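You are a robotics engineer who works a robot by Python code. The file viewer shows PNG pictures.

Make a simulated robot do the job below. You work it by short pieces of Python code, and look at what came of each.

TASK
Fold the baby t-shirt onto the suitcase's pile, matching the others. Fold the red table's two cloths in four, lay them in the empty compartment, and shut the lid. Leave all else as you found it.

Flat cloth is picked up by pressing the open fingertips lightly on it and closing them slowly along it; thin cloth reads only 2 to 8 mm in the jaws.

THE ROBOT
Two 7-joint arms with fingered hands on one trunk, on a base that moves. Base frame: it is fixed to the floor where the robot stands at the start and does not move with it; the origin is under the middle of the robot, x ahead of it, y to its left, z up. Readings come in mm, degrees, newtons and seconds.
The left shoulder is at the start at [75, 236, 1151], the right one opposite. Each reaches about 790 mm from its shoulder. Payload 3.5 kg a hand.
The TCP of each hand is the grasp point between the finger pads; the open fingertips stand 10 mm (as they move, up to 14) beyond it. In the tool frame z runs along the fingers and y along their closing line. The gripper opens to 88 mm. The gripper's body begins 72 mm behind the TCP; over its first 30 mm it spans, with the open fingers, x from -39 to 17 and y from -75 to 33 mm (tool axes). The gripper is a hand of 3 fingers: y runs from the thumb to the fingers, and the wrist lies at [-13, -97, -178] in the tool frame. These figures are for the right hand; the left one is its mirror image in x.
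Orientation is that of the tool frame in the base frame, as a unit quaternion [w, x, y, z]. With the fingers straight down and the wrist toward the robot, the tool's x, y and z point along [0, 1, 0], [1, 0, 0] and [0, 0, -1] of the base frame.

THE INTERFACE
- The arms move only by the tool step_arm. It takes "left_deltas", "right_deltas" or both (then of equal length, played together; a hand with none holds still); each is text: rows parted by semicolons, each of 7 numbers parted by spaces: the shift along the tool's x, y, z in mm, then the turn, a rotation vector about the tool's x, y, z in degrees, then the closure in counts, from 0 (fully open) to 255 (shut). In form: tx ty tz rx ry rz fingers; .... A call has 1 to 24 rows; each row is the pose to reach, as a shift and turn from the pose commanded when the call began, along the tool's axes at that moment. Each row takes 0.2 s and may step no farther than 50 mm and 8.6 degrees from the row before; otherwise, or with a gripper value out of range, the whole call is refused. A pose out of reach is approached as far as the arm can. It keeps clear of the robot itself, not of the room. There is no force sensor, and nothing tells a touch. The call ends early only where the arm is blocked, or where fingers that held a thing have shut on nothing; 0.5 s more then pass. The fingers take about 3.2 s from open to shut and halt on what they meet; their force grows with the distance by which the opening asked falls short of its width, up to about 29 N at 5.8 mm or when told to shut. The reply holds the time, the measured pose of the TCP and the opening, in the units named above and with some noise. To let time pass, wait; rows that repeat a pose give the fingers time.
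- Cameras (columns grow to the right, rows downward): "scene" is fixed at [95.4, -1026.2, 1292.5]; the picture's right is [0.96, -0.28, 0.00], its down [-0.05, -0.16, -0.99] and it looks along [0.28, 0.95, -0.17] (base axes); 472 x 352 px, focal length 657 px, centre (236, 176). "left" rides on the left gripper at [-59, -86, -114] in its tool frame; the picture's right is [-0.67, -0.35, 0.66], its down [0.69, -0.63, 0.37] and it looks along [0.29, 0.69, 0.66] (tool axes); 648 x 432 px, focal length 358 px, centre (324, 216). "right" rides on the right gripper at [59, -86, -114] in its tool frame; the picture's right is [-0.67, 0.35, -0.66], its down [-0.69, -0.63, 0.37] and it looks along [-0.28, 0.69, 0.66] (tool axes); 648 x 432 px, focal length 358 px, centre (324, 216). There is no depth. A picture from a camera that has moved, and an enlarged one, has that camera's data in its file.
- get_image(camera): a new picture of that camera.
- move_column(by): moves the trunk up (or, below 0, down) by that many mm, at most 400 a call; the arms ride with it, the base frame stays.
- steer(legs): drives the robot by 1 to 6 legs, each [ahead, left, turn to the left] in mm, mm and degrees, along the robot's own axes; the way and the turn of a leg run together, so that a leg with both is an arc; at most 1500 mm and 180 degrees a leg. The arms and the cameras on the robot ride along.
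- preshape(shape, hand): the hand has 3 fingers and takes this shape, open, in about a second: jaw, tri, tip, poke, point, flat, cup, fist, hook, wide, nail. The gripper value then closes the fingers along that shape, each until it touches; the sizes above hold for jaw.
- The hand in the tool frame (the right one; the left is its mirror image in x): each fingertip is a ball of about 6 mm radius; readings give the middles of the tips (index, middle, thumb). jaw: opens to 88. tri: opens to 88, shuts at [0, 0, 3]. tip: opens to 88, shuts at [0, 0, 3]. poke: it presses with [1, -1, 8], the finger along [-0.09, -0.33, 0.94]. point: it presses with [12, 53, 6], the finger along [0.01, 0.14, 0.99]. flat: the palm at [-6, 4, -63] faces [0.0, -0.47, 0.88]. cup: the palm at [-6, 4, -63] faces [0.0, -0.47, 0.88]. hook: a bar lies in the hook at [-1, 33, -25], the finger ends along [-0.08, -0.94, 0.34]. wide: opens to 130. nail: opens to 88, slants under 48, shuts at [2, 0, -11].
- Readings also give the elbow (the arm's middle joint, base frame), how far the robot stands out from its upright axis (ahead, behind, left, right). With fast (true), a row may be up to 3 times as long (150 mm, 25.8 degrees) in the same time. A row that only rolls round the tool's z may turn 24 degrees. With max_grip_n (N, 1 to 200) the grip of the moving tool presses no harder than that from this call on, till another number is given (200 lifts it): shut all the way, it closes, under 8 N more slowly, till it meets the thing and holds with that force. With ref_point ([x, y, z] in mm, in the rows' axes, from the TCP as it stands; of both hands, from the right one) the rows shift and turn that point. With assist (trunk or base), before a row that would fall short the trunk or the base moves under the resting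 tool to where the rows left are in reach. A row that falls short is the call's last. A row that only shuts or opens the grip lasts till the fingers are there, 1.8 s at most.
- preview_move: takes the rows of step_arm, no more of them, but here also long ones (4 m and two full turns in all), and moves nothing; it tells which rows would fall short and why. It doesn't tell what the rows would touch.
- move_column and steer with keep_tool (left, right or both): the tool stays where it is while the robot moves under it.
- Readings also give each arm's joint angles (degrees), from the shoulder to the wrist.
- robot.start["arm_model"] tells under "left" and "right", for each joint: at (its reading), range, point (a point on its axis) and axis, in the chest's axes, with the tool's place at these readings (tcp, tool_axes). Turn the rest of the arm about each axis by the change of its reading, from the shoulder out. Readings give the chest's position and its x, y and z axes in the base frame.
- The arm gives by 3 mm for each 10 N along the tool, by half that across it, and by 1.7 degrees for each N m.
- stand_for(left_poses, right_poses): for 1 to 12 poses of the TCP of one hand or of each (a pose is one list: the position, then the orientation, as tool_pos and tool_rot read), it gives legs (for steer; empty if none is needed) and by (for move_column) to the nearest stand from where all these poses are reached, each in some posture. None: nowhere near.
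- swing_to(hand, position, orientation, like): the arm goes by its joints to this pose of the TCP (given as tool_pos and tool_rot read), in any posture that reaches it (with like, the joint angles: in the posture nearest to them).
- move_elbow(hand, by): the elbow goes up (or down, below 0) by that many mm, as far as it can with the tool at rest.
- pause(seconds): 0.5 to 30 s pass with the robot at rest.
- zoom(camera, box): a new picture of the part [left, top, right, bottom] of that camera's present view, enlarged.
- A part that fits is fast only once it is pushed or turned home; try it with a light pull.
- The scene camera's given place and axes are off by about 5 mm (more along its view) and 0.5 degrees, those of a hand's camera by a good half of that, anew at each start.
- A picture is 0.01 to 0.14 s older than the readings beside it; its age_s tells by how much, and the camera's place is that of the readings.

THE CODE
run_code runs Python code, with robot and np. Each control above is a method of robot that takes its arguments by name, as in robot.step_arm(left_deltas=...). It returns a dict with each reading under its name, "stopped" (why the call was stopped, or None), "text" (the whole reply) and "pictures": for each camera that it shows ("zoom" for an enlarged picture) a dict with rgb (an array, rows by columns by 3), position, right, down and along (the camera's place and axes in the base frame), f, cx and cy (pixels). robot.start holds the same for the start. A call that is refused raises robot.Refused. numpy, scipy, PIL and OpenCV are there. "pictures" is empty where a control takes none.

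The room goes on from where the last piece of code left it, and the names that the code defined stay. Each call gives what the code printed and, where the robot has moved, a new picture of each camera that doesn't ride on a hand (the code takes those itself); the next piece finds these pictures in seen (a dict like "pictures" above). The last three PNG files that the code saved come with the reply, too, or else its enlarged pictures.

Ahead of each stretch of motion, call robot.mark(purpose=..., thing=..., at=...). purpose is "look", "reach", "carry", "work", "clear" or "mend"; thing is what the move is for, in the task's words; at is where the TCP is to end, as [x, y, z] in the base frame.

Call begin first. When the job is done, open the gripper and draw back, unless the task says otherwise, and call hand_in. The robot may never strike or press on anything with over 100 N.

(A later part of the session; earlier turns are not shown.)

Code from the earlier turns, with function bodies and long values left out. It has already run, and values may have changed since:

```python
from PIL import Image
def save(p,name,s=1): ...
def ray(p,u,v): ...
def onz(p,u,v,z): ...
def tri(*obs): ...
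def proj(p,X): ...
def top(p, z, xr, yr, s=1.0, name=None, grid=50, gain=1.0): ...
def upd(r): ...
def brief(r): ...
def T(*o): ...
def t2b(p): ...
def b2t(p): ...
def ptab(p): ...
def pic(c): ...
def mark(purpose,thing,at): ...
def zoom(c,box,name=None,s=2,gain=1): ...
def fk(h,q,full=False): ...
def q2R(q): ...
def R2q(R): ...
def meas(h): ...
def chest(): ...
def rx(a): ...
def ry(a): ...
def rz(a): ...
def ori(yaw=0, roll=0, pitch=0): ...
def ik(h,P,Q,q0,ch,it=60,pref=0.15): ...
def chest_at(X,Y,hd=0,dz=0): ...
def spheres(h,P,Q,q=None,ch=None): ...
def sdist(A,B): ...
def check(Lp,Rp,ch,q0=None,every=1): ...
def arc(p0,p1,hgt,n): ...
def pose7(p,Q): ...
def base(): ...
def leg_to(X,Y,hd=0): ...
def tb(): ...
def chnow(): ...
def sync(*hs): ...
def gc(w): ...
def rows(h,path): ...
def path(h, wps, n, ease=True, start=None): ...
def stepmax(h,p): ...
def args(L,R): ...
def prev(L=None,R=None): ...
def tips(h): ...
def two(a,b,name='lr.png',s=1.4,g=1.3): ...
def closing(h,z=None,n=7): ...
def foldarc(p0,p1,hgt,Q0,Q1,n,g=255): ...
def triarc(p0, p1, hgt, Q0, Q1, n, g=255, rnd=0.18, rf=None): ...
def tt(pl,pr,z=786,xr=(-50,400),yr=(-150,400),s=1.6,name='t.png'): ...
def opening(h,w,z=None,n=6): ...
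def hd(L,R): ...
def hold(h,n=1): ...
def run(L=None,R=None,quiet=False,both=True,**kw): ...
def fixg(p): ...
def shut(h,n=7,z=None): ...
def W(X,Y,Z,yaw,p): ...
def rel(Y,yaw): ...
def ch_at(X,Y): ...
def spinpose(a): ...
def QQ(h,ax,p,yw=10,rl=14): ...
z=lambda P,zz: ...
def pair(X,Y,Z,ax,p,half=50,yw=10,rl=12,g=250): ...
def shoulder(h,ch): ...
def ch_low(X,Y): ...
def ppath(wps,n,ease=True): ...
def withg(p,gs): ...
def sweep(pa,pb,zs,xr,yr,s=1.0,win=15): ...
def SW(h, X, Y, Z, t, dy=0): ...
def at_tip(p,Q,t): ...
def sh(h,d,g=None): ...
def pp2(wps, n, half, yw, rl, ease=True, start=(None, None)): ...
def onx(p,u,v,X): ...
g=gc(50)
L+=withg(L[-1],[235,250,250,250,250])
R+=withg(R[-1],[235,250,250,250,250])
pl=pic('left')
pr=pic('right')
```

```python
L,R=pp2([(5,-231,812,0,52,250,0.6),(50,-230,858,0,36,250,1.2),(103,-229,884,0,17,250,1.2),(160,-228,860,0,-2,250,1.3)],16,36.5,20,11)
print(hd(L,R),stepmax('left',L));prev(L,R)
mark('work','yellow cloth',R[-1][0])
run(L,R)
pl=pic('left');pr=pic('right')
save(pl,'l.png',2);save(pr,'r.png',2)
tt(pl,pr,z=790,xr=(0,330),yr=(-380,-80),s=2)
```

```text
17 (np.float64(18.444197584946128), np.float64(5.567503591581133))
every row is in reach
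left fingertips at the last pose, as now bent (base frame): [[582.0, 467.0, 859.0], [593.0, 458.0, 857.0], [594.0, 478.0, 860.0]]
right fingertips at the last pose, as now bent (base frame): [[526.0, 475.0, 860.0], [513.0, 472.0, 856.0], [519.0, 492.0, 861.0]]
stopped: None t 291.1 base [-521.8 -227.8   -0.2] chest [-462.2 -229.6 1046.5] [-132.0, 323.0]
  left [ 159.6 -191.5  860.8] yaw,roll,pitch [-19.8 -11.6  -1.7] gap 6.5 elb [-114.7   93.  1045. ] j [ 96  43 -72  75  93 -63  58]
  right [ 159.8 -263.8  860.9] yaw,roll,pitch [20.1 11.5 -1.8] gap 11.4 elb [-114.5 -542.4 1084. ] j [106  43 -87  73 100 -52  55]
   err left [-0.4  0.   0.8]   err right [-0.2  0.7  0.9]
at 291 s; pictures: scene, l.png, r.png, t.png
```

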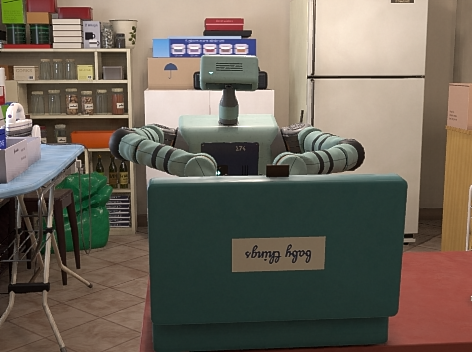

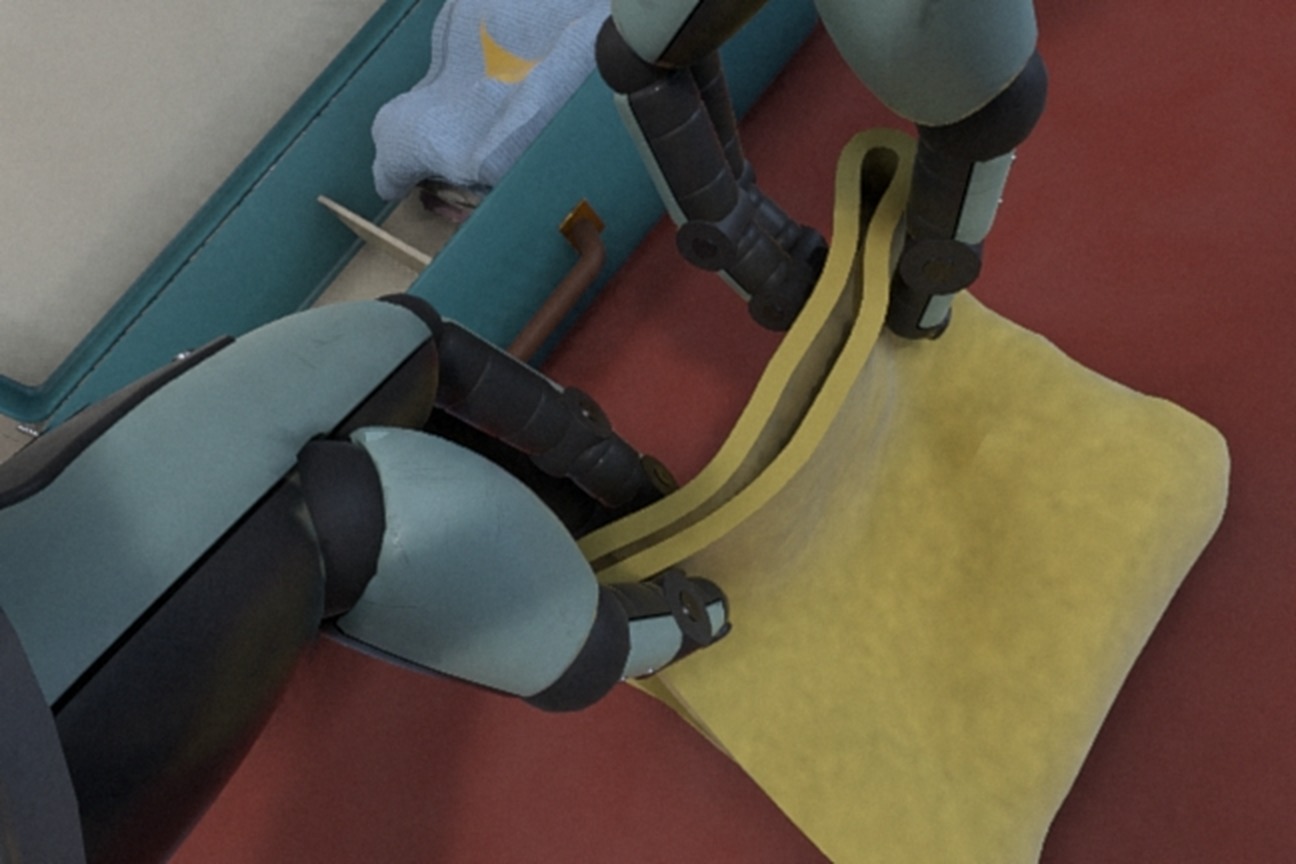

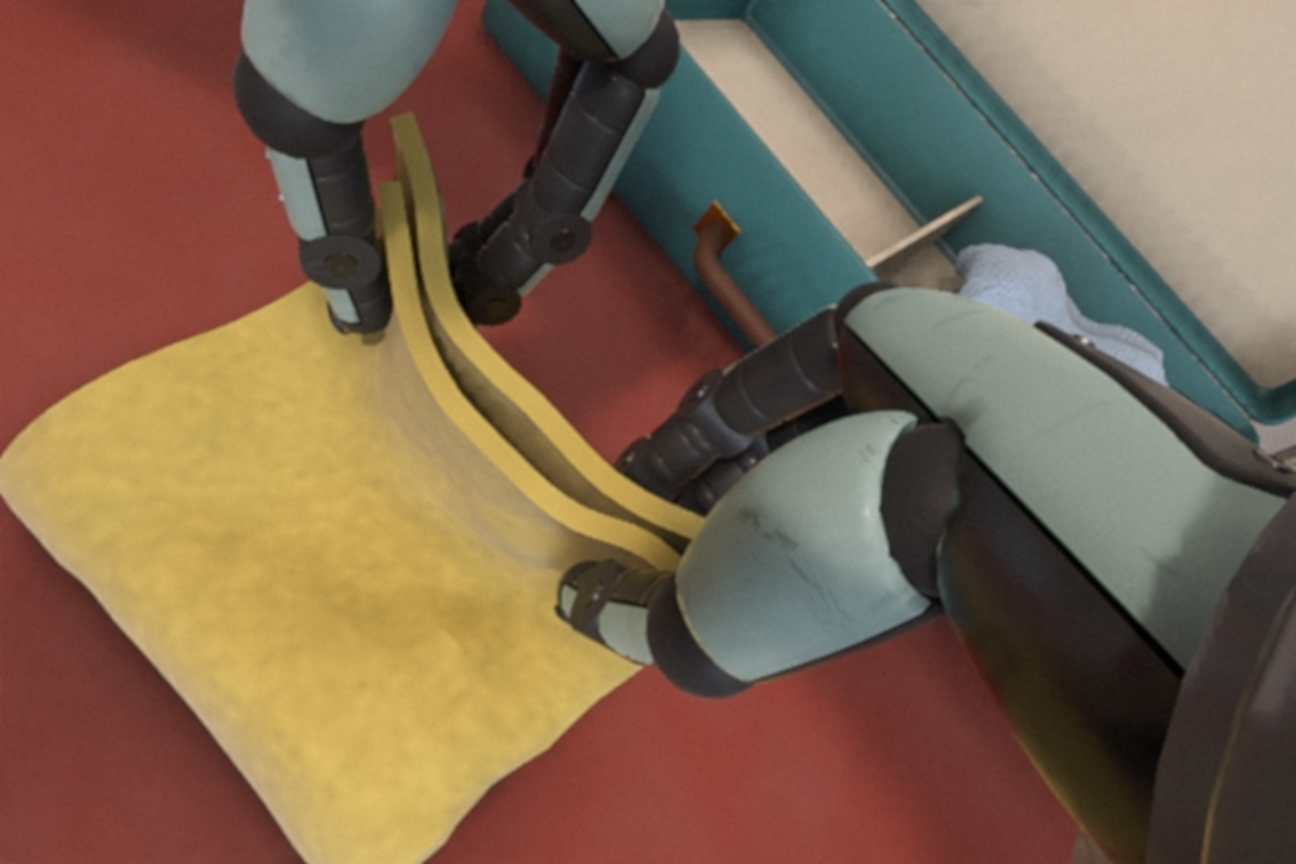

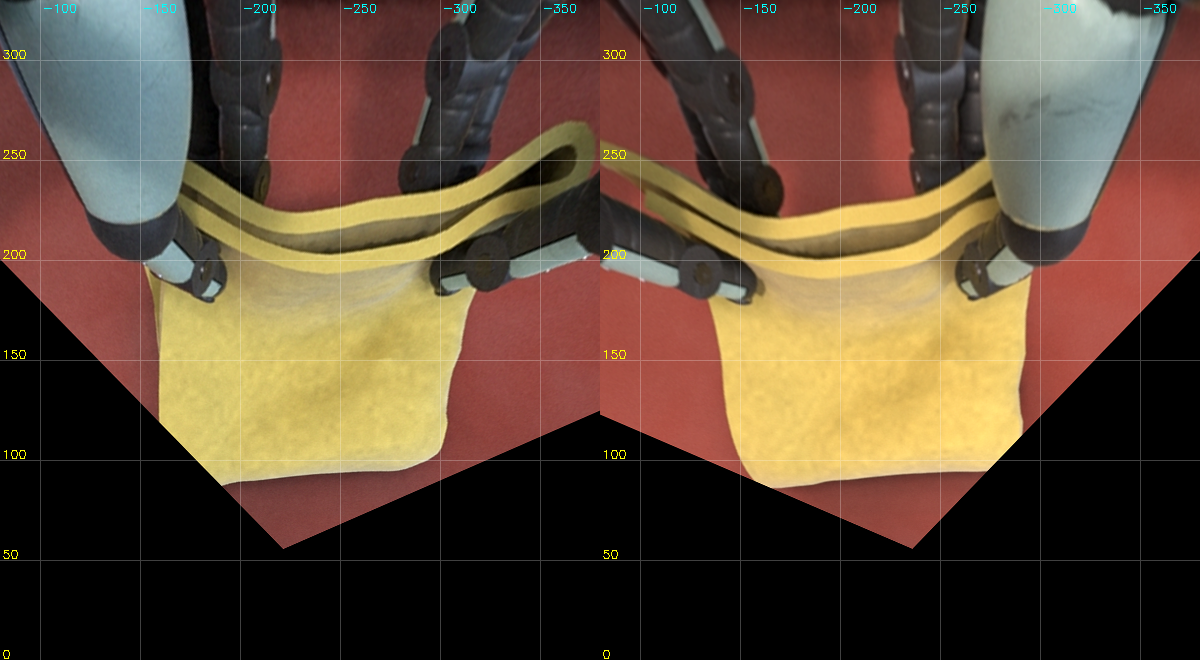

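```python
mark('work','yellow cloth',[186,-265,822])
r=upd(robot.steer(legs=[leg_to(-425,-228)],keep_tool='both'));sync();print(r['stopped'],base(),meas('left')[0],meas('right')[0])
L,R=pp2([(176,-228,843,0,-16,250,1),(186,-228,822,0,-28,250,1)],7,36.5,20,11)
print(hd(L,R),stepmax('left',L));prev(L,R)
run(L,R)
pl=pic('left');pr=pic('right')
save(pl,'l.png',2);save(pr,'r.png',2)
tt(pl,pr,z=790,xr=(0,330),yr=(-380,-80),s=2)
```

```text
None (np.float64(-425.5769556822086), np.float64(-232.16318569545726), np.float64(0.0)) [ 157.8 -191.6  861.4] [ 158.2 -264.2  861.5]
17 (np.float64(8.863788334078809), np.float64(4.918321992905815))
every row is in reach
left fingertips at the last pose, as now bent (base frame): [[578.0, 443.0, 818.0], [589.0, 437.0, 813.0], [590.0, 452.0, 824.0]]
right fingertips at the last pose, as now bent (base frame): [[521.0, 452.0, 818.0], [507.0, 452.0, 814.0], [513.0, 466.0, 825.0]]
stopped: None t 295.8 base [-425.7 -232.2    0. ] chest [-366.8 -229.7 1047.1] [-133.0, 322.0]
  left [ 186.2 -191.5  821.8] yaw,roll,pitch [-22.7 -21.4 -26.4] gap 6.5 elb [ -15.9   77.4 1036. ] j [ 96  40 -74  67 122 -80  57]
  right [ 185.8 -264.2  822.2] yaw,roll,pitch [ 22.5  21.5 -26.1] gap 8.0 elb [ -14.8 -531.4 1065. ] j [103  40 -87  68 129 -71  52]
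   err left [ 0.2 -0.  -0.2]   err right [-0.2  0.3  0.2]
at 296 s; pictures: scene, l.png, r.png, t.png
```

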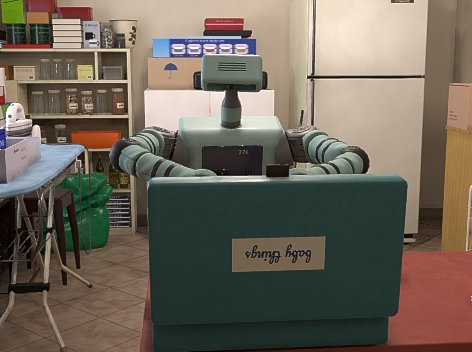

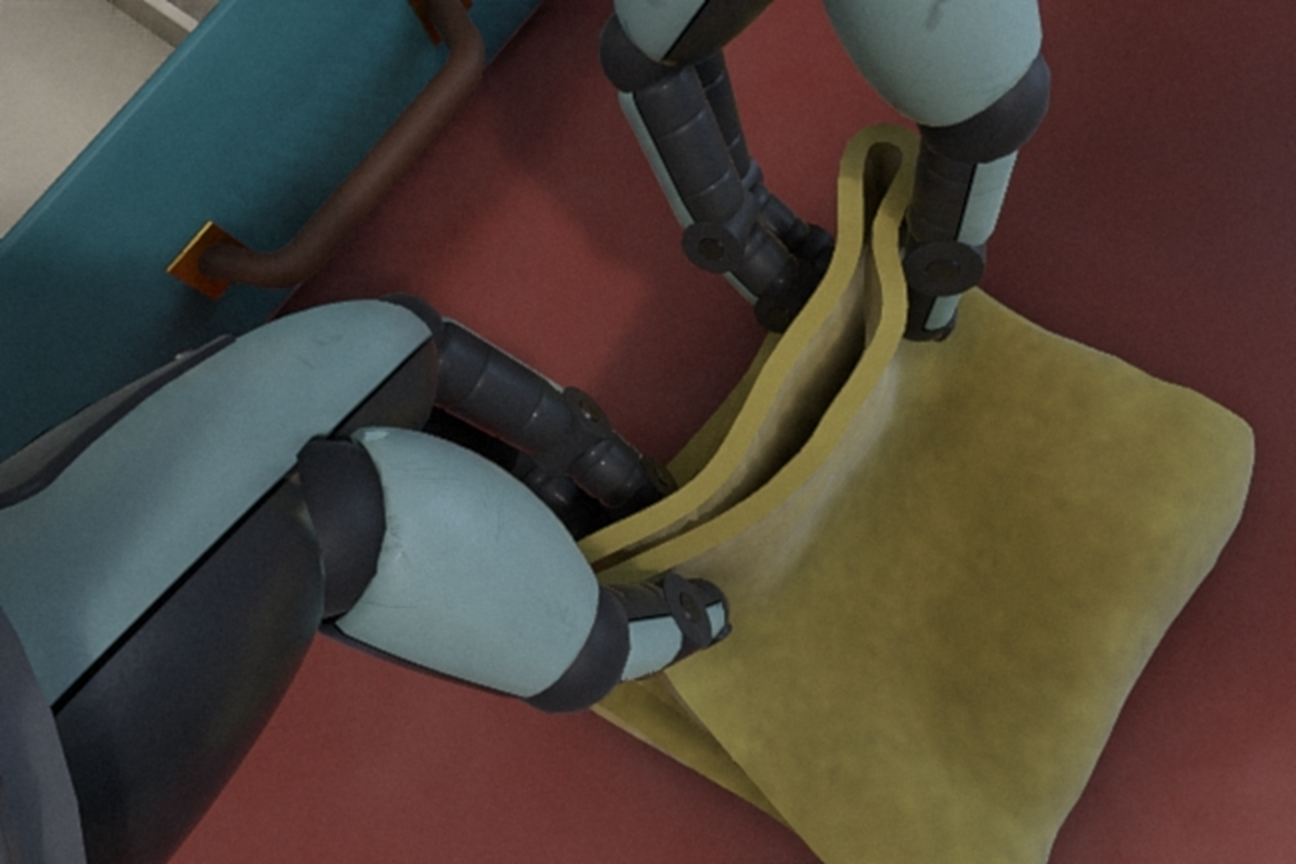

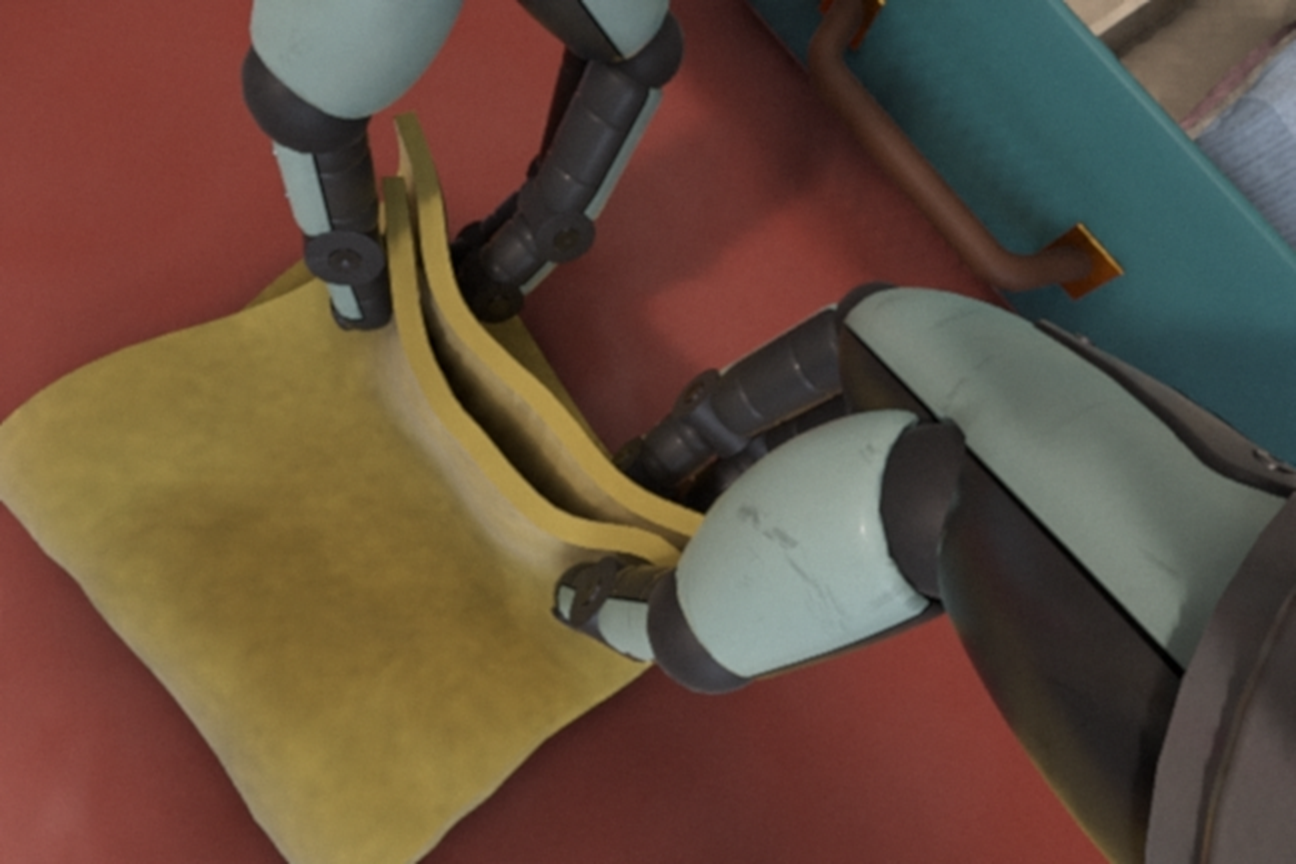

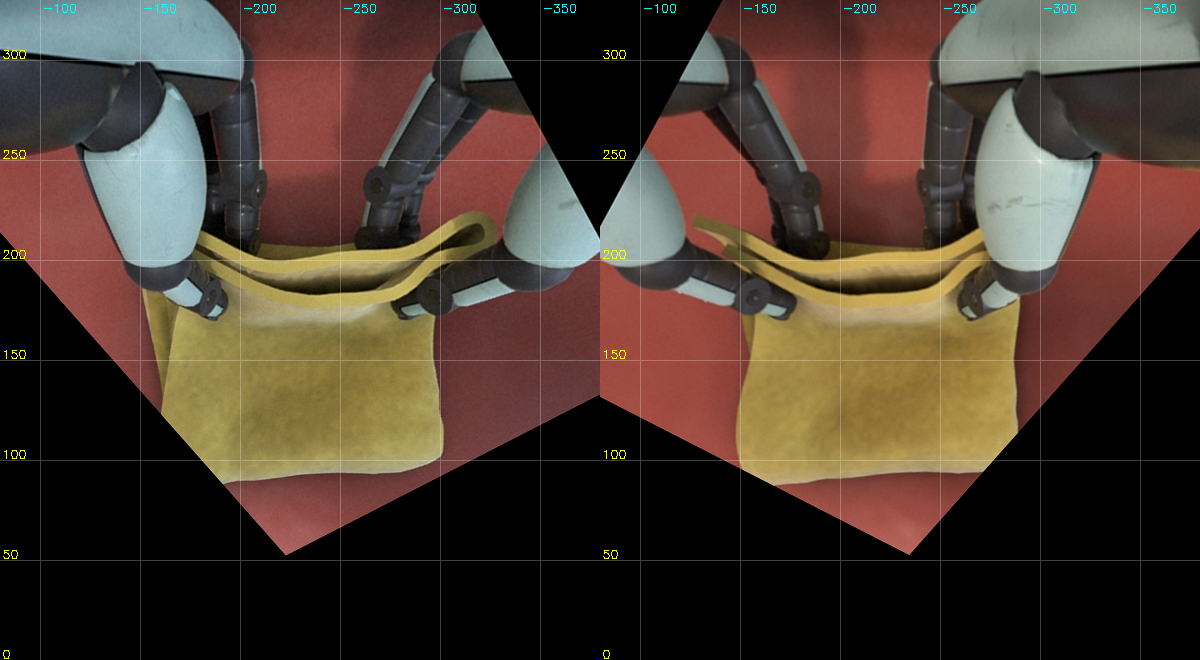

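```python
g=gc(32)
L,R=pp2([(183,-220,810,0,-28,250,1)],4,36.5,20,11)
a_,b_=pp2([(185,-220,814,0,-28,g,1)],6,36.5,20,11,False,(L[-1],R[-1]));L+=a_;R+=b_
a_,b_=pp2([(212,-220,810,0,-15,g,1),(215,-220,850,0,-5,g,1.1)],8,36.5,20,11,True,(L[-1],R[-1]));L+=a_;R+=b_
print(hd(L,R),stepmax('left',L));prev(L,R)
mark('clear','yellow cloth',R[-1][0])
run(L,R)
pl=pic('left');pr=pic('right')
save(pl,'l.png',2);save(pr,'r.png',2)
tt(pl,pr,z=795,xr=(0,330),yr=(-380,-80),s=2)
```

```text
17 (np.float64(12.46972869115731), np.float64(4.213166323026362))
every row is in reach
left fingertips at the last pose, as now bent (base frame): [[580.0, 412.0, 848.0], [591.0, 403.0, 845.0], [592.0, 422.0, 849.0]]
right fingertips at the last pose, as now bent (base frame): [[524.0, 421.0, 849.0], [508.0, 419.0, 845.0], [516.0, 436.0, 849.0]]
stopped: None t 300.9 base [-425.7 -232.2    0. ] chest [-366.8 -229.7 1046.9] [-133.0, 322.0]
  left [ 215.2 -183.7  849.3] yaw,roll,pitch [-20.3 -12.6  -4.9] gap 33.4 elb [ -27.6  116.9 1054. ] j [ 97  48 -76  84  95 -63  63]
  right [ 215.3 -256.6  850.1] yaw,roll,pitch [20.2 12.6 -4.8] gap 30.0 elb [ -23.  -552.3 1098. ] j [108  46 -92  83  99 -51  64]
   err left [ 0.2 -0.2 -0.7]   err right [ 0.3 -0.1  0.1]
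at 301 s; pictures: scene, l.png, r.png, t.png
```

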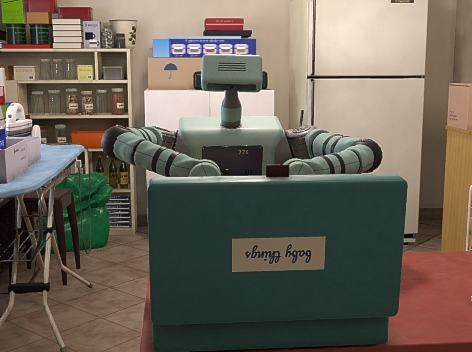

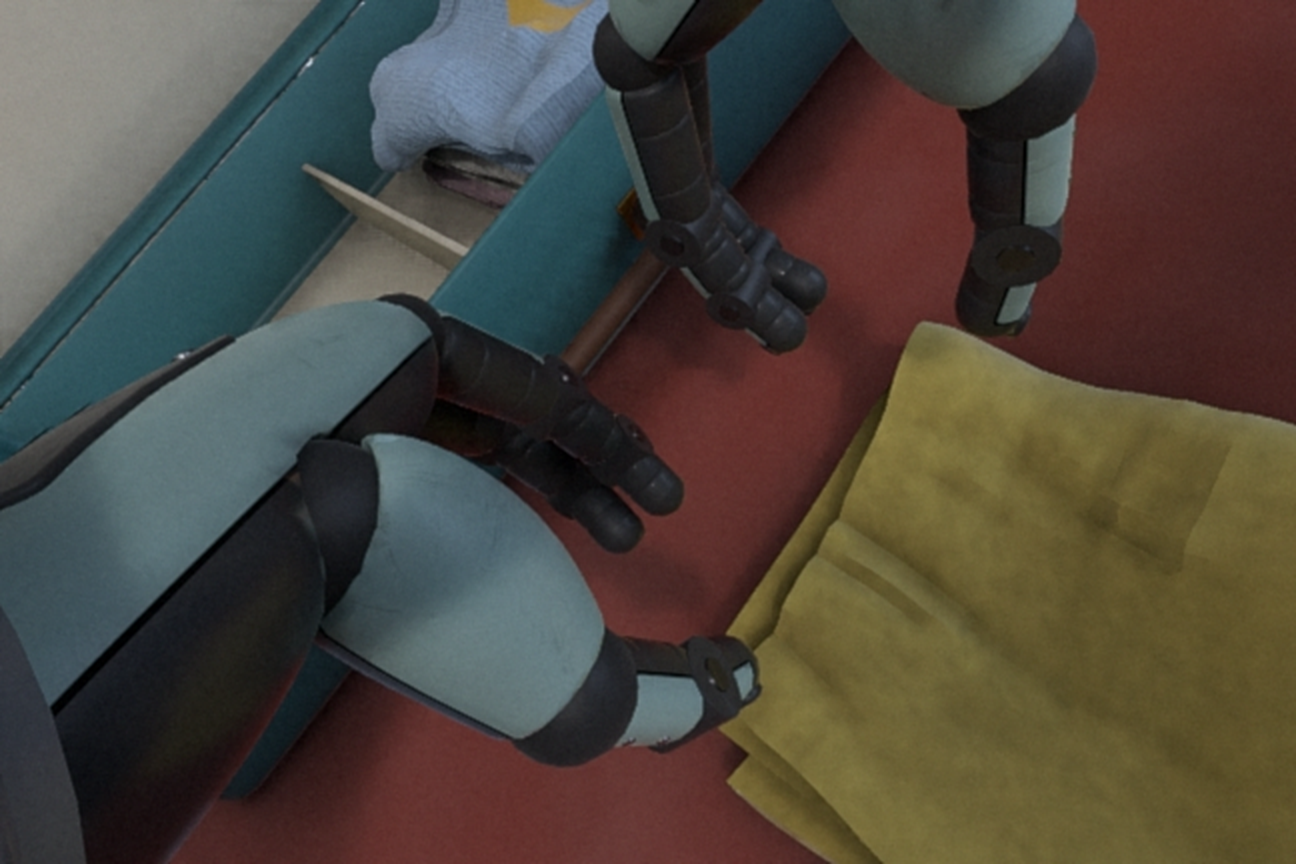

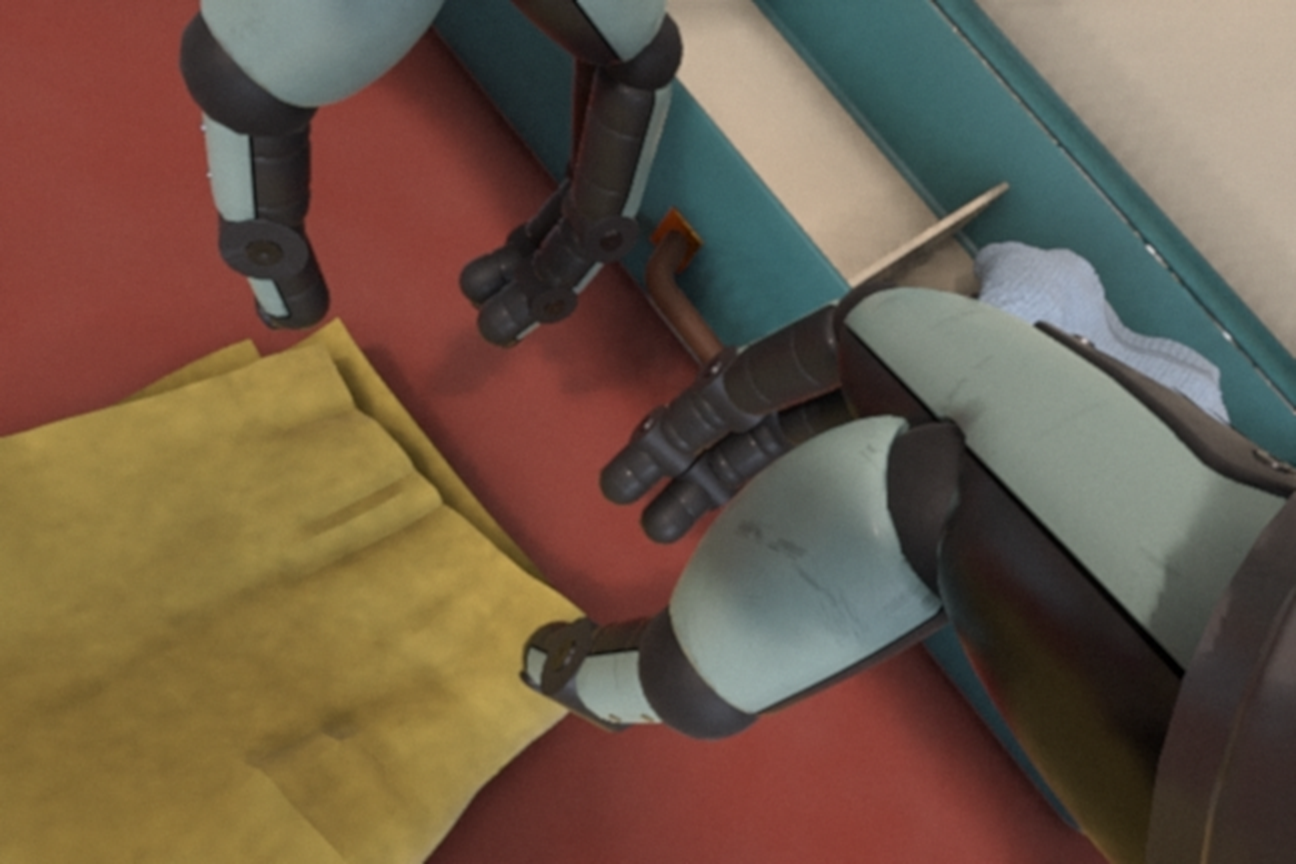

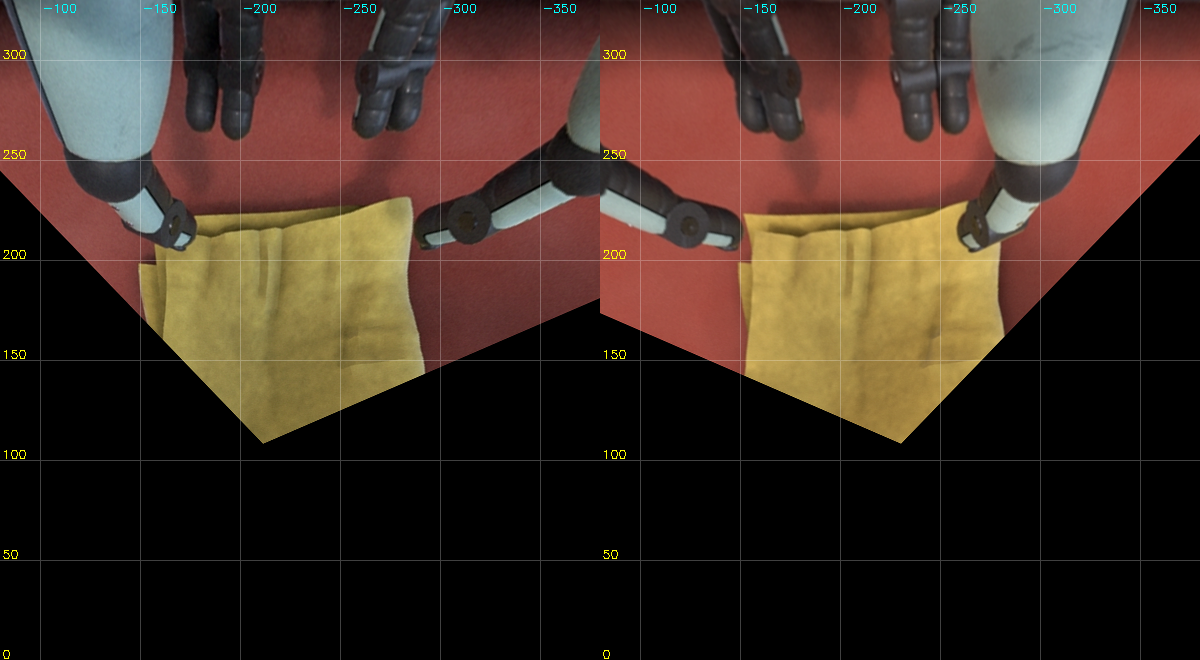

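```python
g=gc(38)
L,R=pp2([(150,-222,862,0,4,g,1),(102,-223,850,0,12,g,1)],8,42,16,12)
print(hd(L,R),stepmax('left',L))
mark('reach','yellow cloth',R[-1][0])
run(L,R)
pl=pic('left');pr=pic('right')
save(pl,'l.png',2);save(pr,'r.png',2)
tt(pl,pr,z=795,xr=(0,330),yr=(-380,-80),s=2)
```

```text
19 (np.float64(19.13754884003681), np.float64(3.104626368655444))
stopped: None t 303.0 base [-425.7 -232.2    0. ] chest [-367.6 -229.8 1047.1] [-133.0, 322.0]
  left [ 102.1 -181.   849.9] yaw,roll,pitch [-16.2  -8.8  11.5] gap 38.4 elb [ -59.2  175.  1044. ] j [ 90  59 -77 126  57 -75 109]
  right [ 102.1 -265.3  849.6] yaw,roll,pitch [16.2  8.6 11.5] gap 35.7 elb [ -47.1 -606.9 1102. ] j [106  57 -94 125  54 -68 119]
   err left [ 0.1  0.  -0.1]   err right [ 0.1 -0.3 -0.4]
at 303 s; pictures: scene, l.png, r.png, t.png
```

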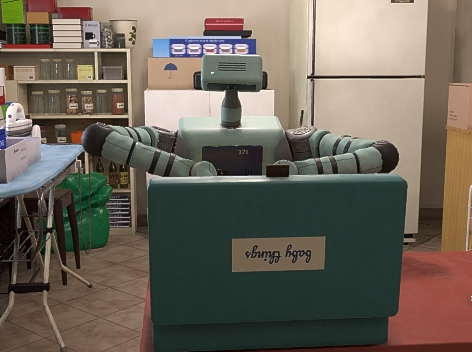

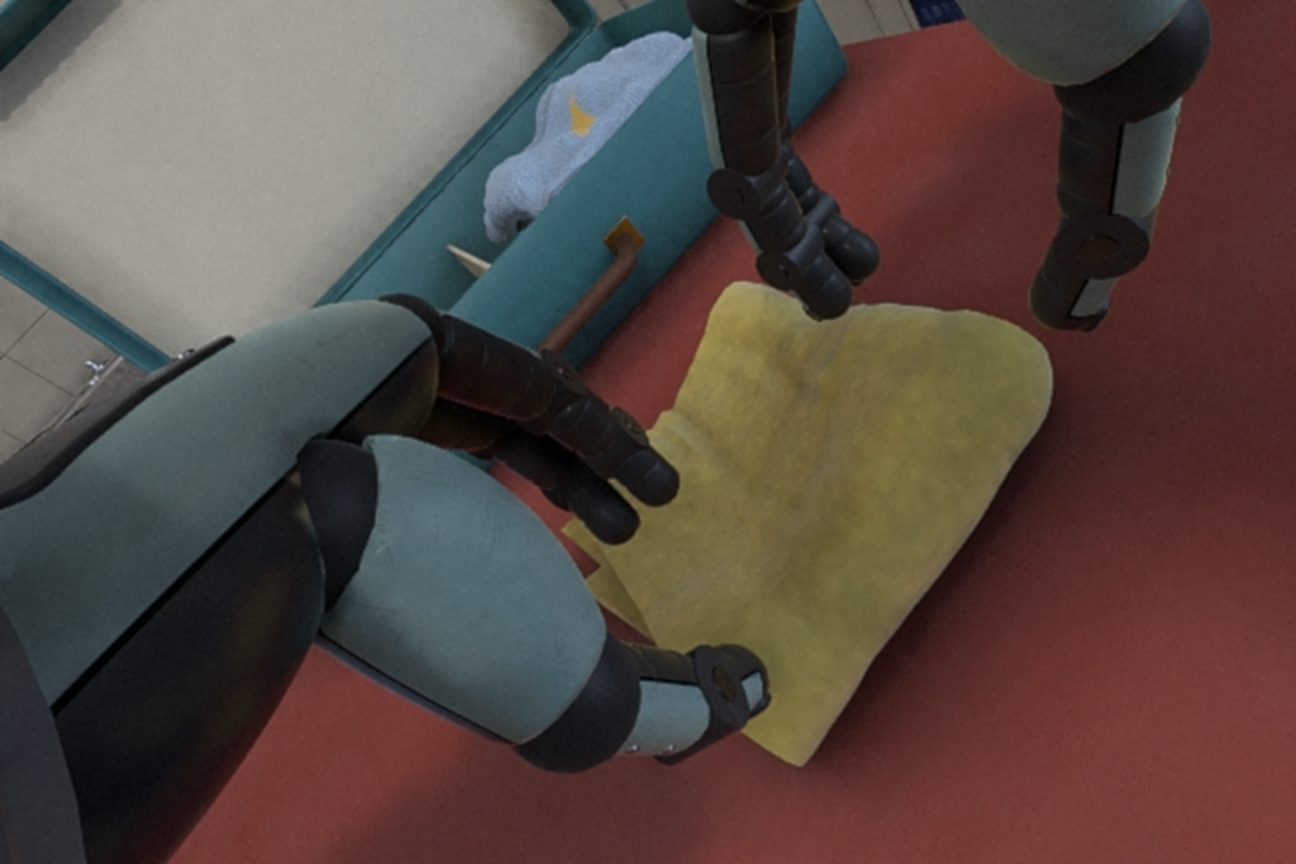

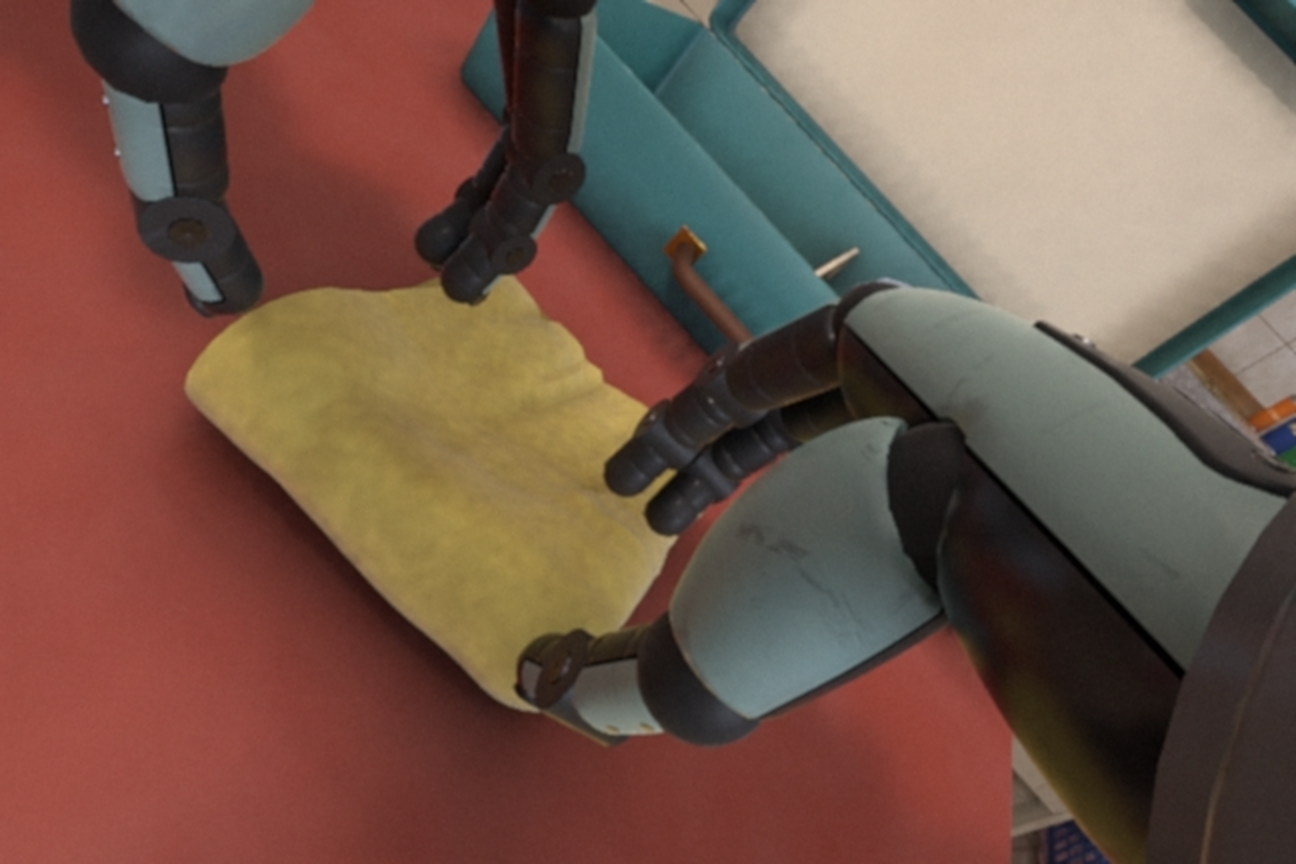

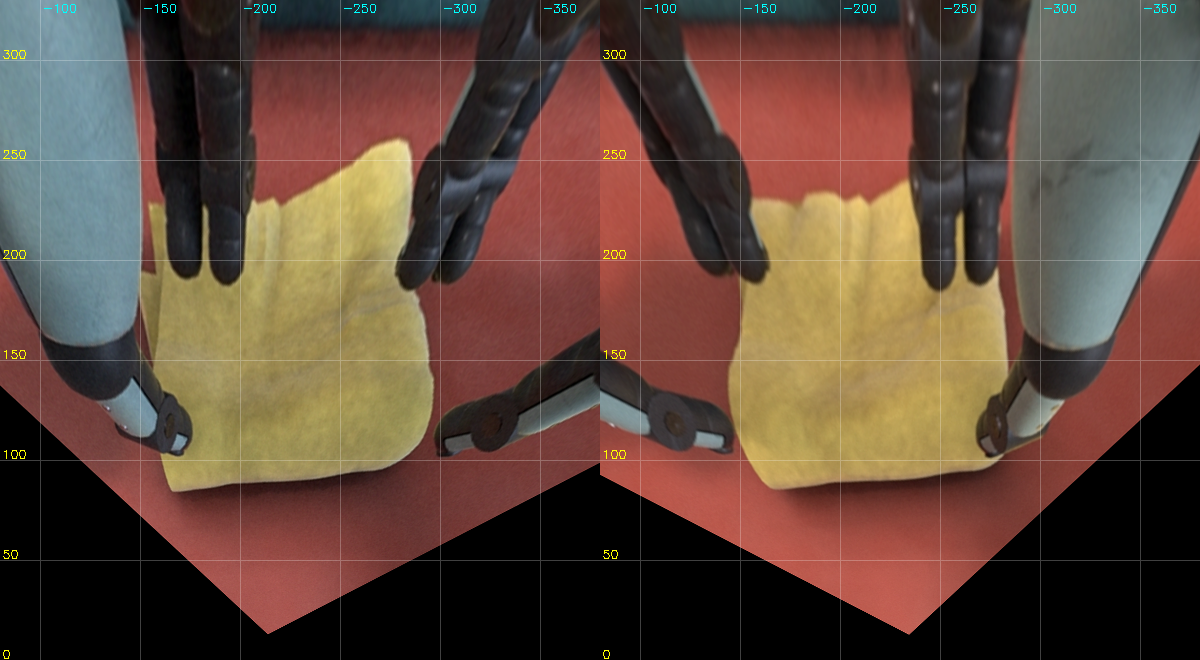

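```python
g=gc(42)
L,R=pp2([(103,-221,825,5,18,g,1),(106,-221,801,5,20,g,1)],6,40,16,13)
print(hd(L,R));mark('reach','yellow cloth',R[-1][0])
run(L,R);print(tips('left'),tips('right'))
pl=pic('left');pr=pic('right')
Image.fromarray(np.clip(np.hstack([pl['rgb'],pr['rgb']])*1.3,0,255).astype(np.uint8)).save('lr.png')
mark('work','yellow cloth',R[-1][0])
run(shut('left',10,z=802),shut('right',10,z=802),max_grip_n=9);print(tips('left'),tips('right'))
pl=pic('left');pr=pic('right')
save(pl,'l.png',2);save(pr,'r.png',2)
```

```text
18
stopped: None t 304.7 base [-425.7 -232.2    0. ] chest [-367.9 -229.8 1047.4] [-133.0, 322.0]
  left [ 102.9 -181.   801. ] yaw,roll,pitch [-12.   -7.4  19.1] gap 41.8 elb [-59.4 165.8 993. ] j [ 82  54 -80 126  38 -83 121]
  right [ 109.3 -260.6  800.4] yaw,roll,pitch [21.9  7.5 19.2] gap 41.4 elb [ -46.  -612.7 1048. ] j [ 95  55 -95 123  31 -64 120]
   err left [0.4 0.1 0. ]   err right [-0.2  0.2 -0.6]
[[ 128.  -191.2  807.3]
 [ 130.7 -178.5  806.1]
 [  78.5 -175.8  790.6]] [[ 132.4 -245.6  806.3]
 [ 137.5 -258.1  805.7]
 [  86.8 -269.5  788.6]]
stopped: None t 307.5 base [-425.7 -232.2    0. ] chest [-367.9 -229.7 1047.4] [-133.0, 322.0]
  left [ 102.9 -181.   801.9] yaw,roll,pitch [-12.   -7.4  19.1] gap 17.5 elb [-59.4 165.8 994. ] j [ 82  54 -80 126  38 -83 121]
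  right [ 109.3 -260.1  802.1] yaw,roll,pitch [21.9  7.5 19.2] gap 18.6 elb [ -46.  -612.7 1049. ] j [ 95  55 -95 123  31 -64 120]
   err left [ 0.4  0.1 -0.1]   err right [-0.2  0.7  0.1]
[[ 113.5 -188.7  803.5]
 [ 119.  -175.6  803. ]
 [  94.8 -180.   797.9]] [[ 118.5 -250.6  804.2]
 [ 127.3 -262.7  803.9]
 [ 101.4 -261.8  798.4]]
at 308 s; pictures: scene, lr.png, l.png, r.png
```

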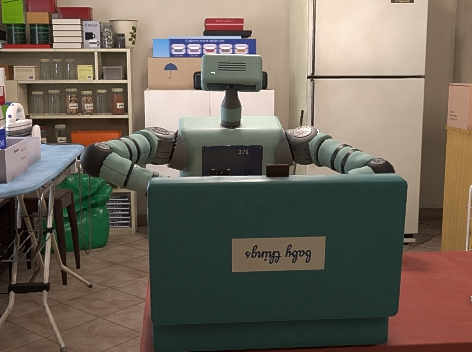

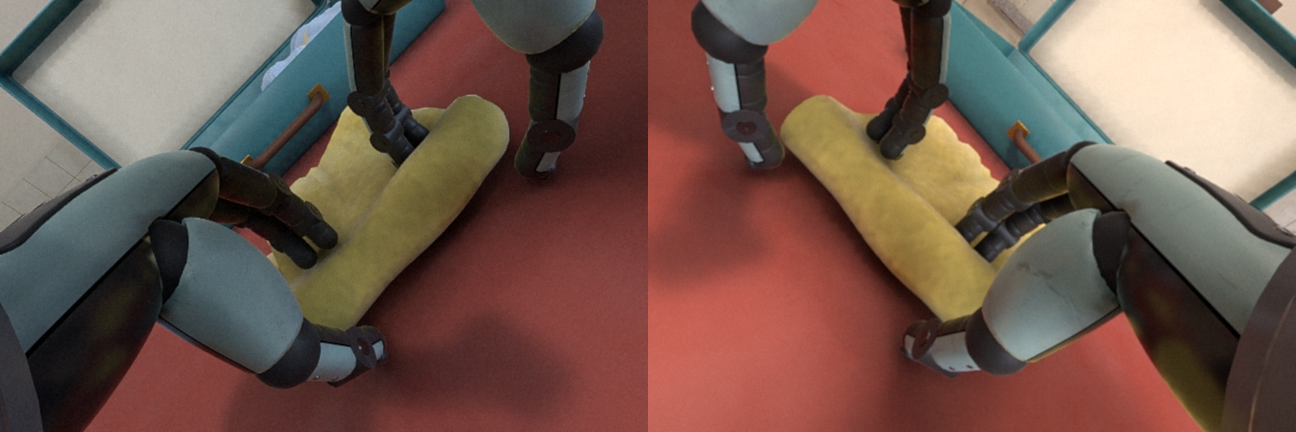

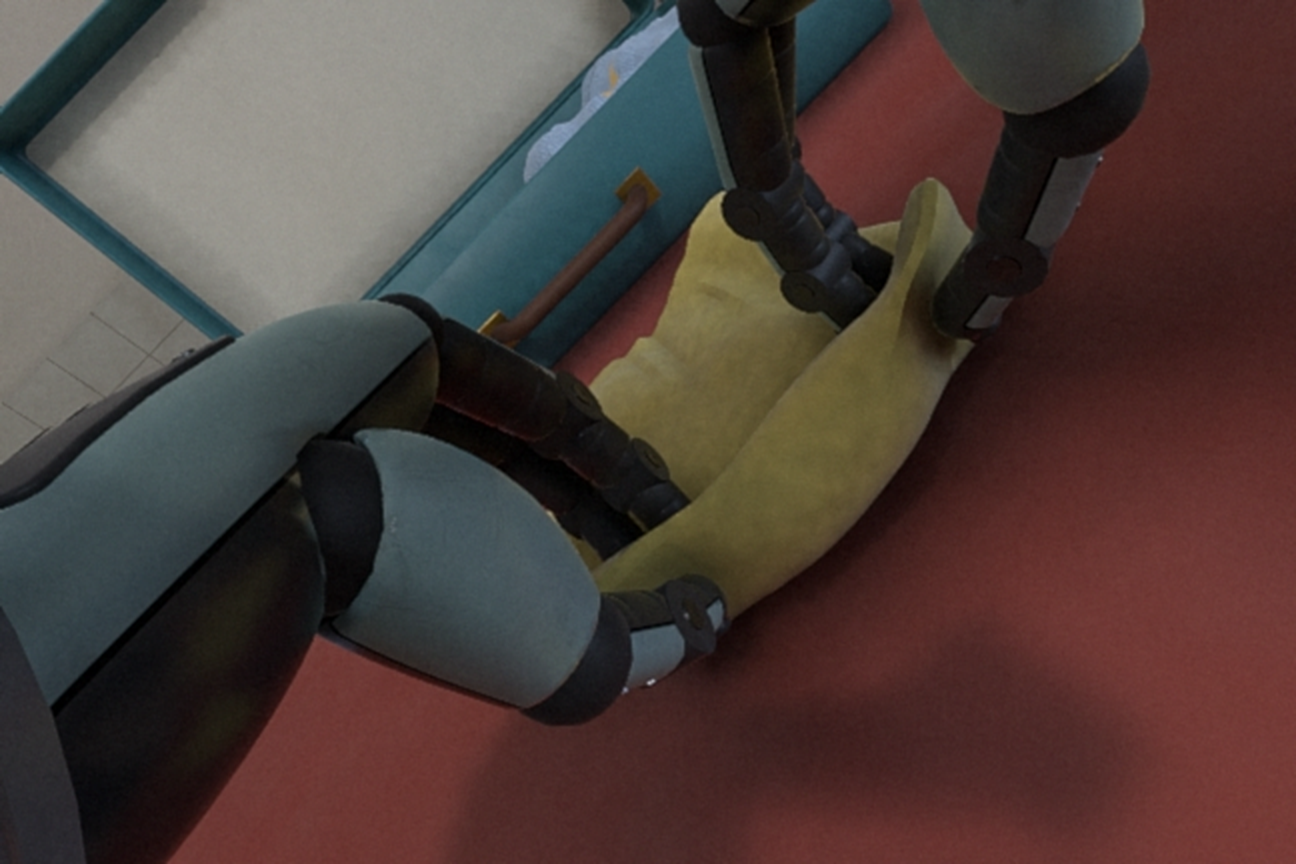

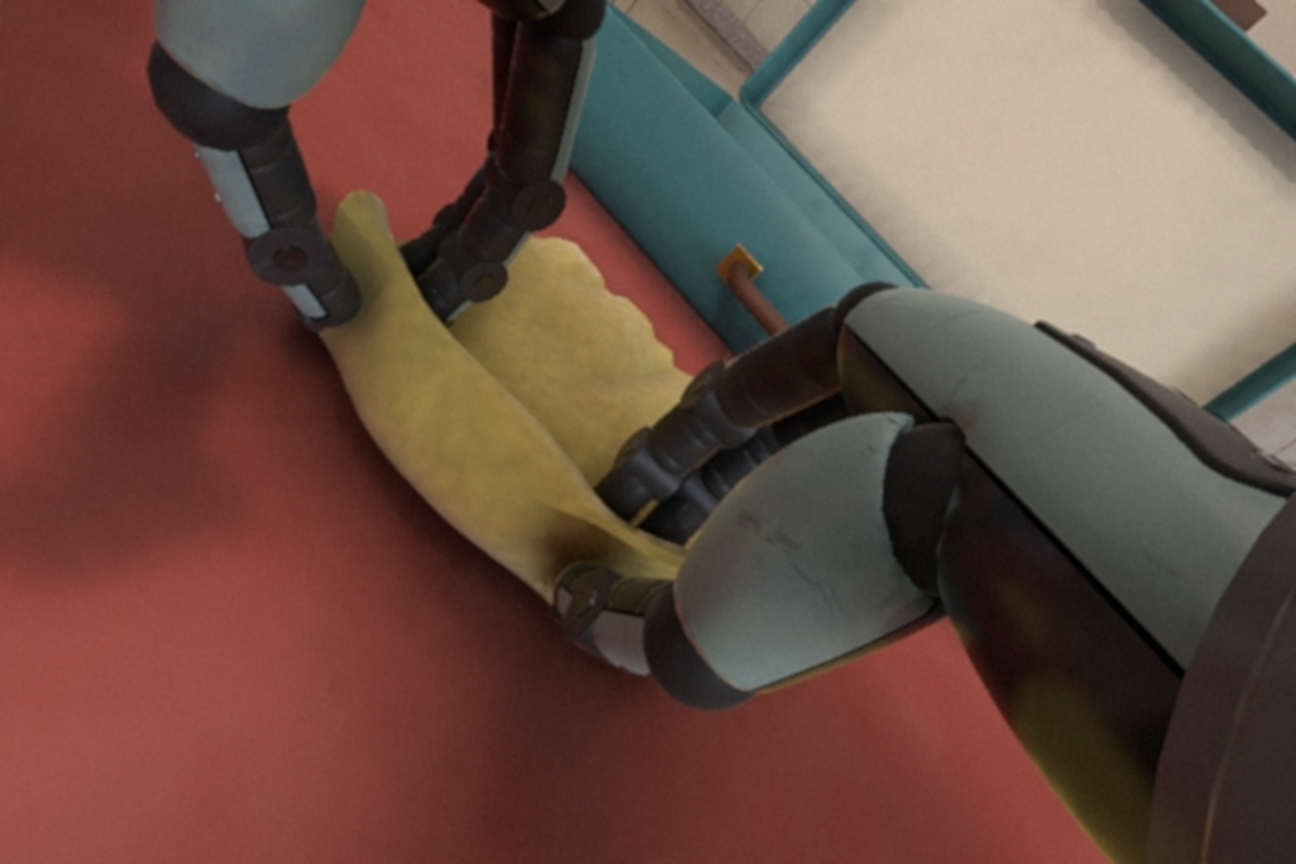

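```python
L,R=pp2([(128,-219,850,5,22,250,1),(150,-218,910,3,24,250,1.1),(165,-218,1000,0,24,250,1.4)],12,40,16,13)
print(hd(L,R),stepmax('left',L));mark('carry','yellow cloth',R[-1][0])
run(L,R)
pl=pic('left');pr=pic('right')
save(pl,'l.png',2);save(pr,'r.png',2)
```

```text
19 (np.float64(22.934196554128754), np.float64(0.9780024102180402))
stopped: None t 310.4 base [-425.7 -232.2    0. ] chest [-367.4 -229.6 1046.3] [-133.0, 322.0]
  left [ 165.  -178.3 1000.1] yaw,roll,pitch [-17.5  -6.1  22.9] gap 17.1 elb [ -66.   173.6 1115. ] j [105  64 -70 118  68 -72  96]
  right [ 164.6 -257.3 1000. ] yaw,roll,pitch [17.5  5.9 22.9] gap 12.2 elb [ -69.2 -603.  1177. ] j [123  61 -91 116  65 -62 106]
   err left [-0.  -0.3  0.1]   err right [-0.4  0.7  0. ]
at 311 s; pictures: scene, l.png, r.png
```

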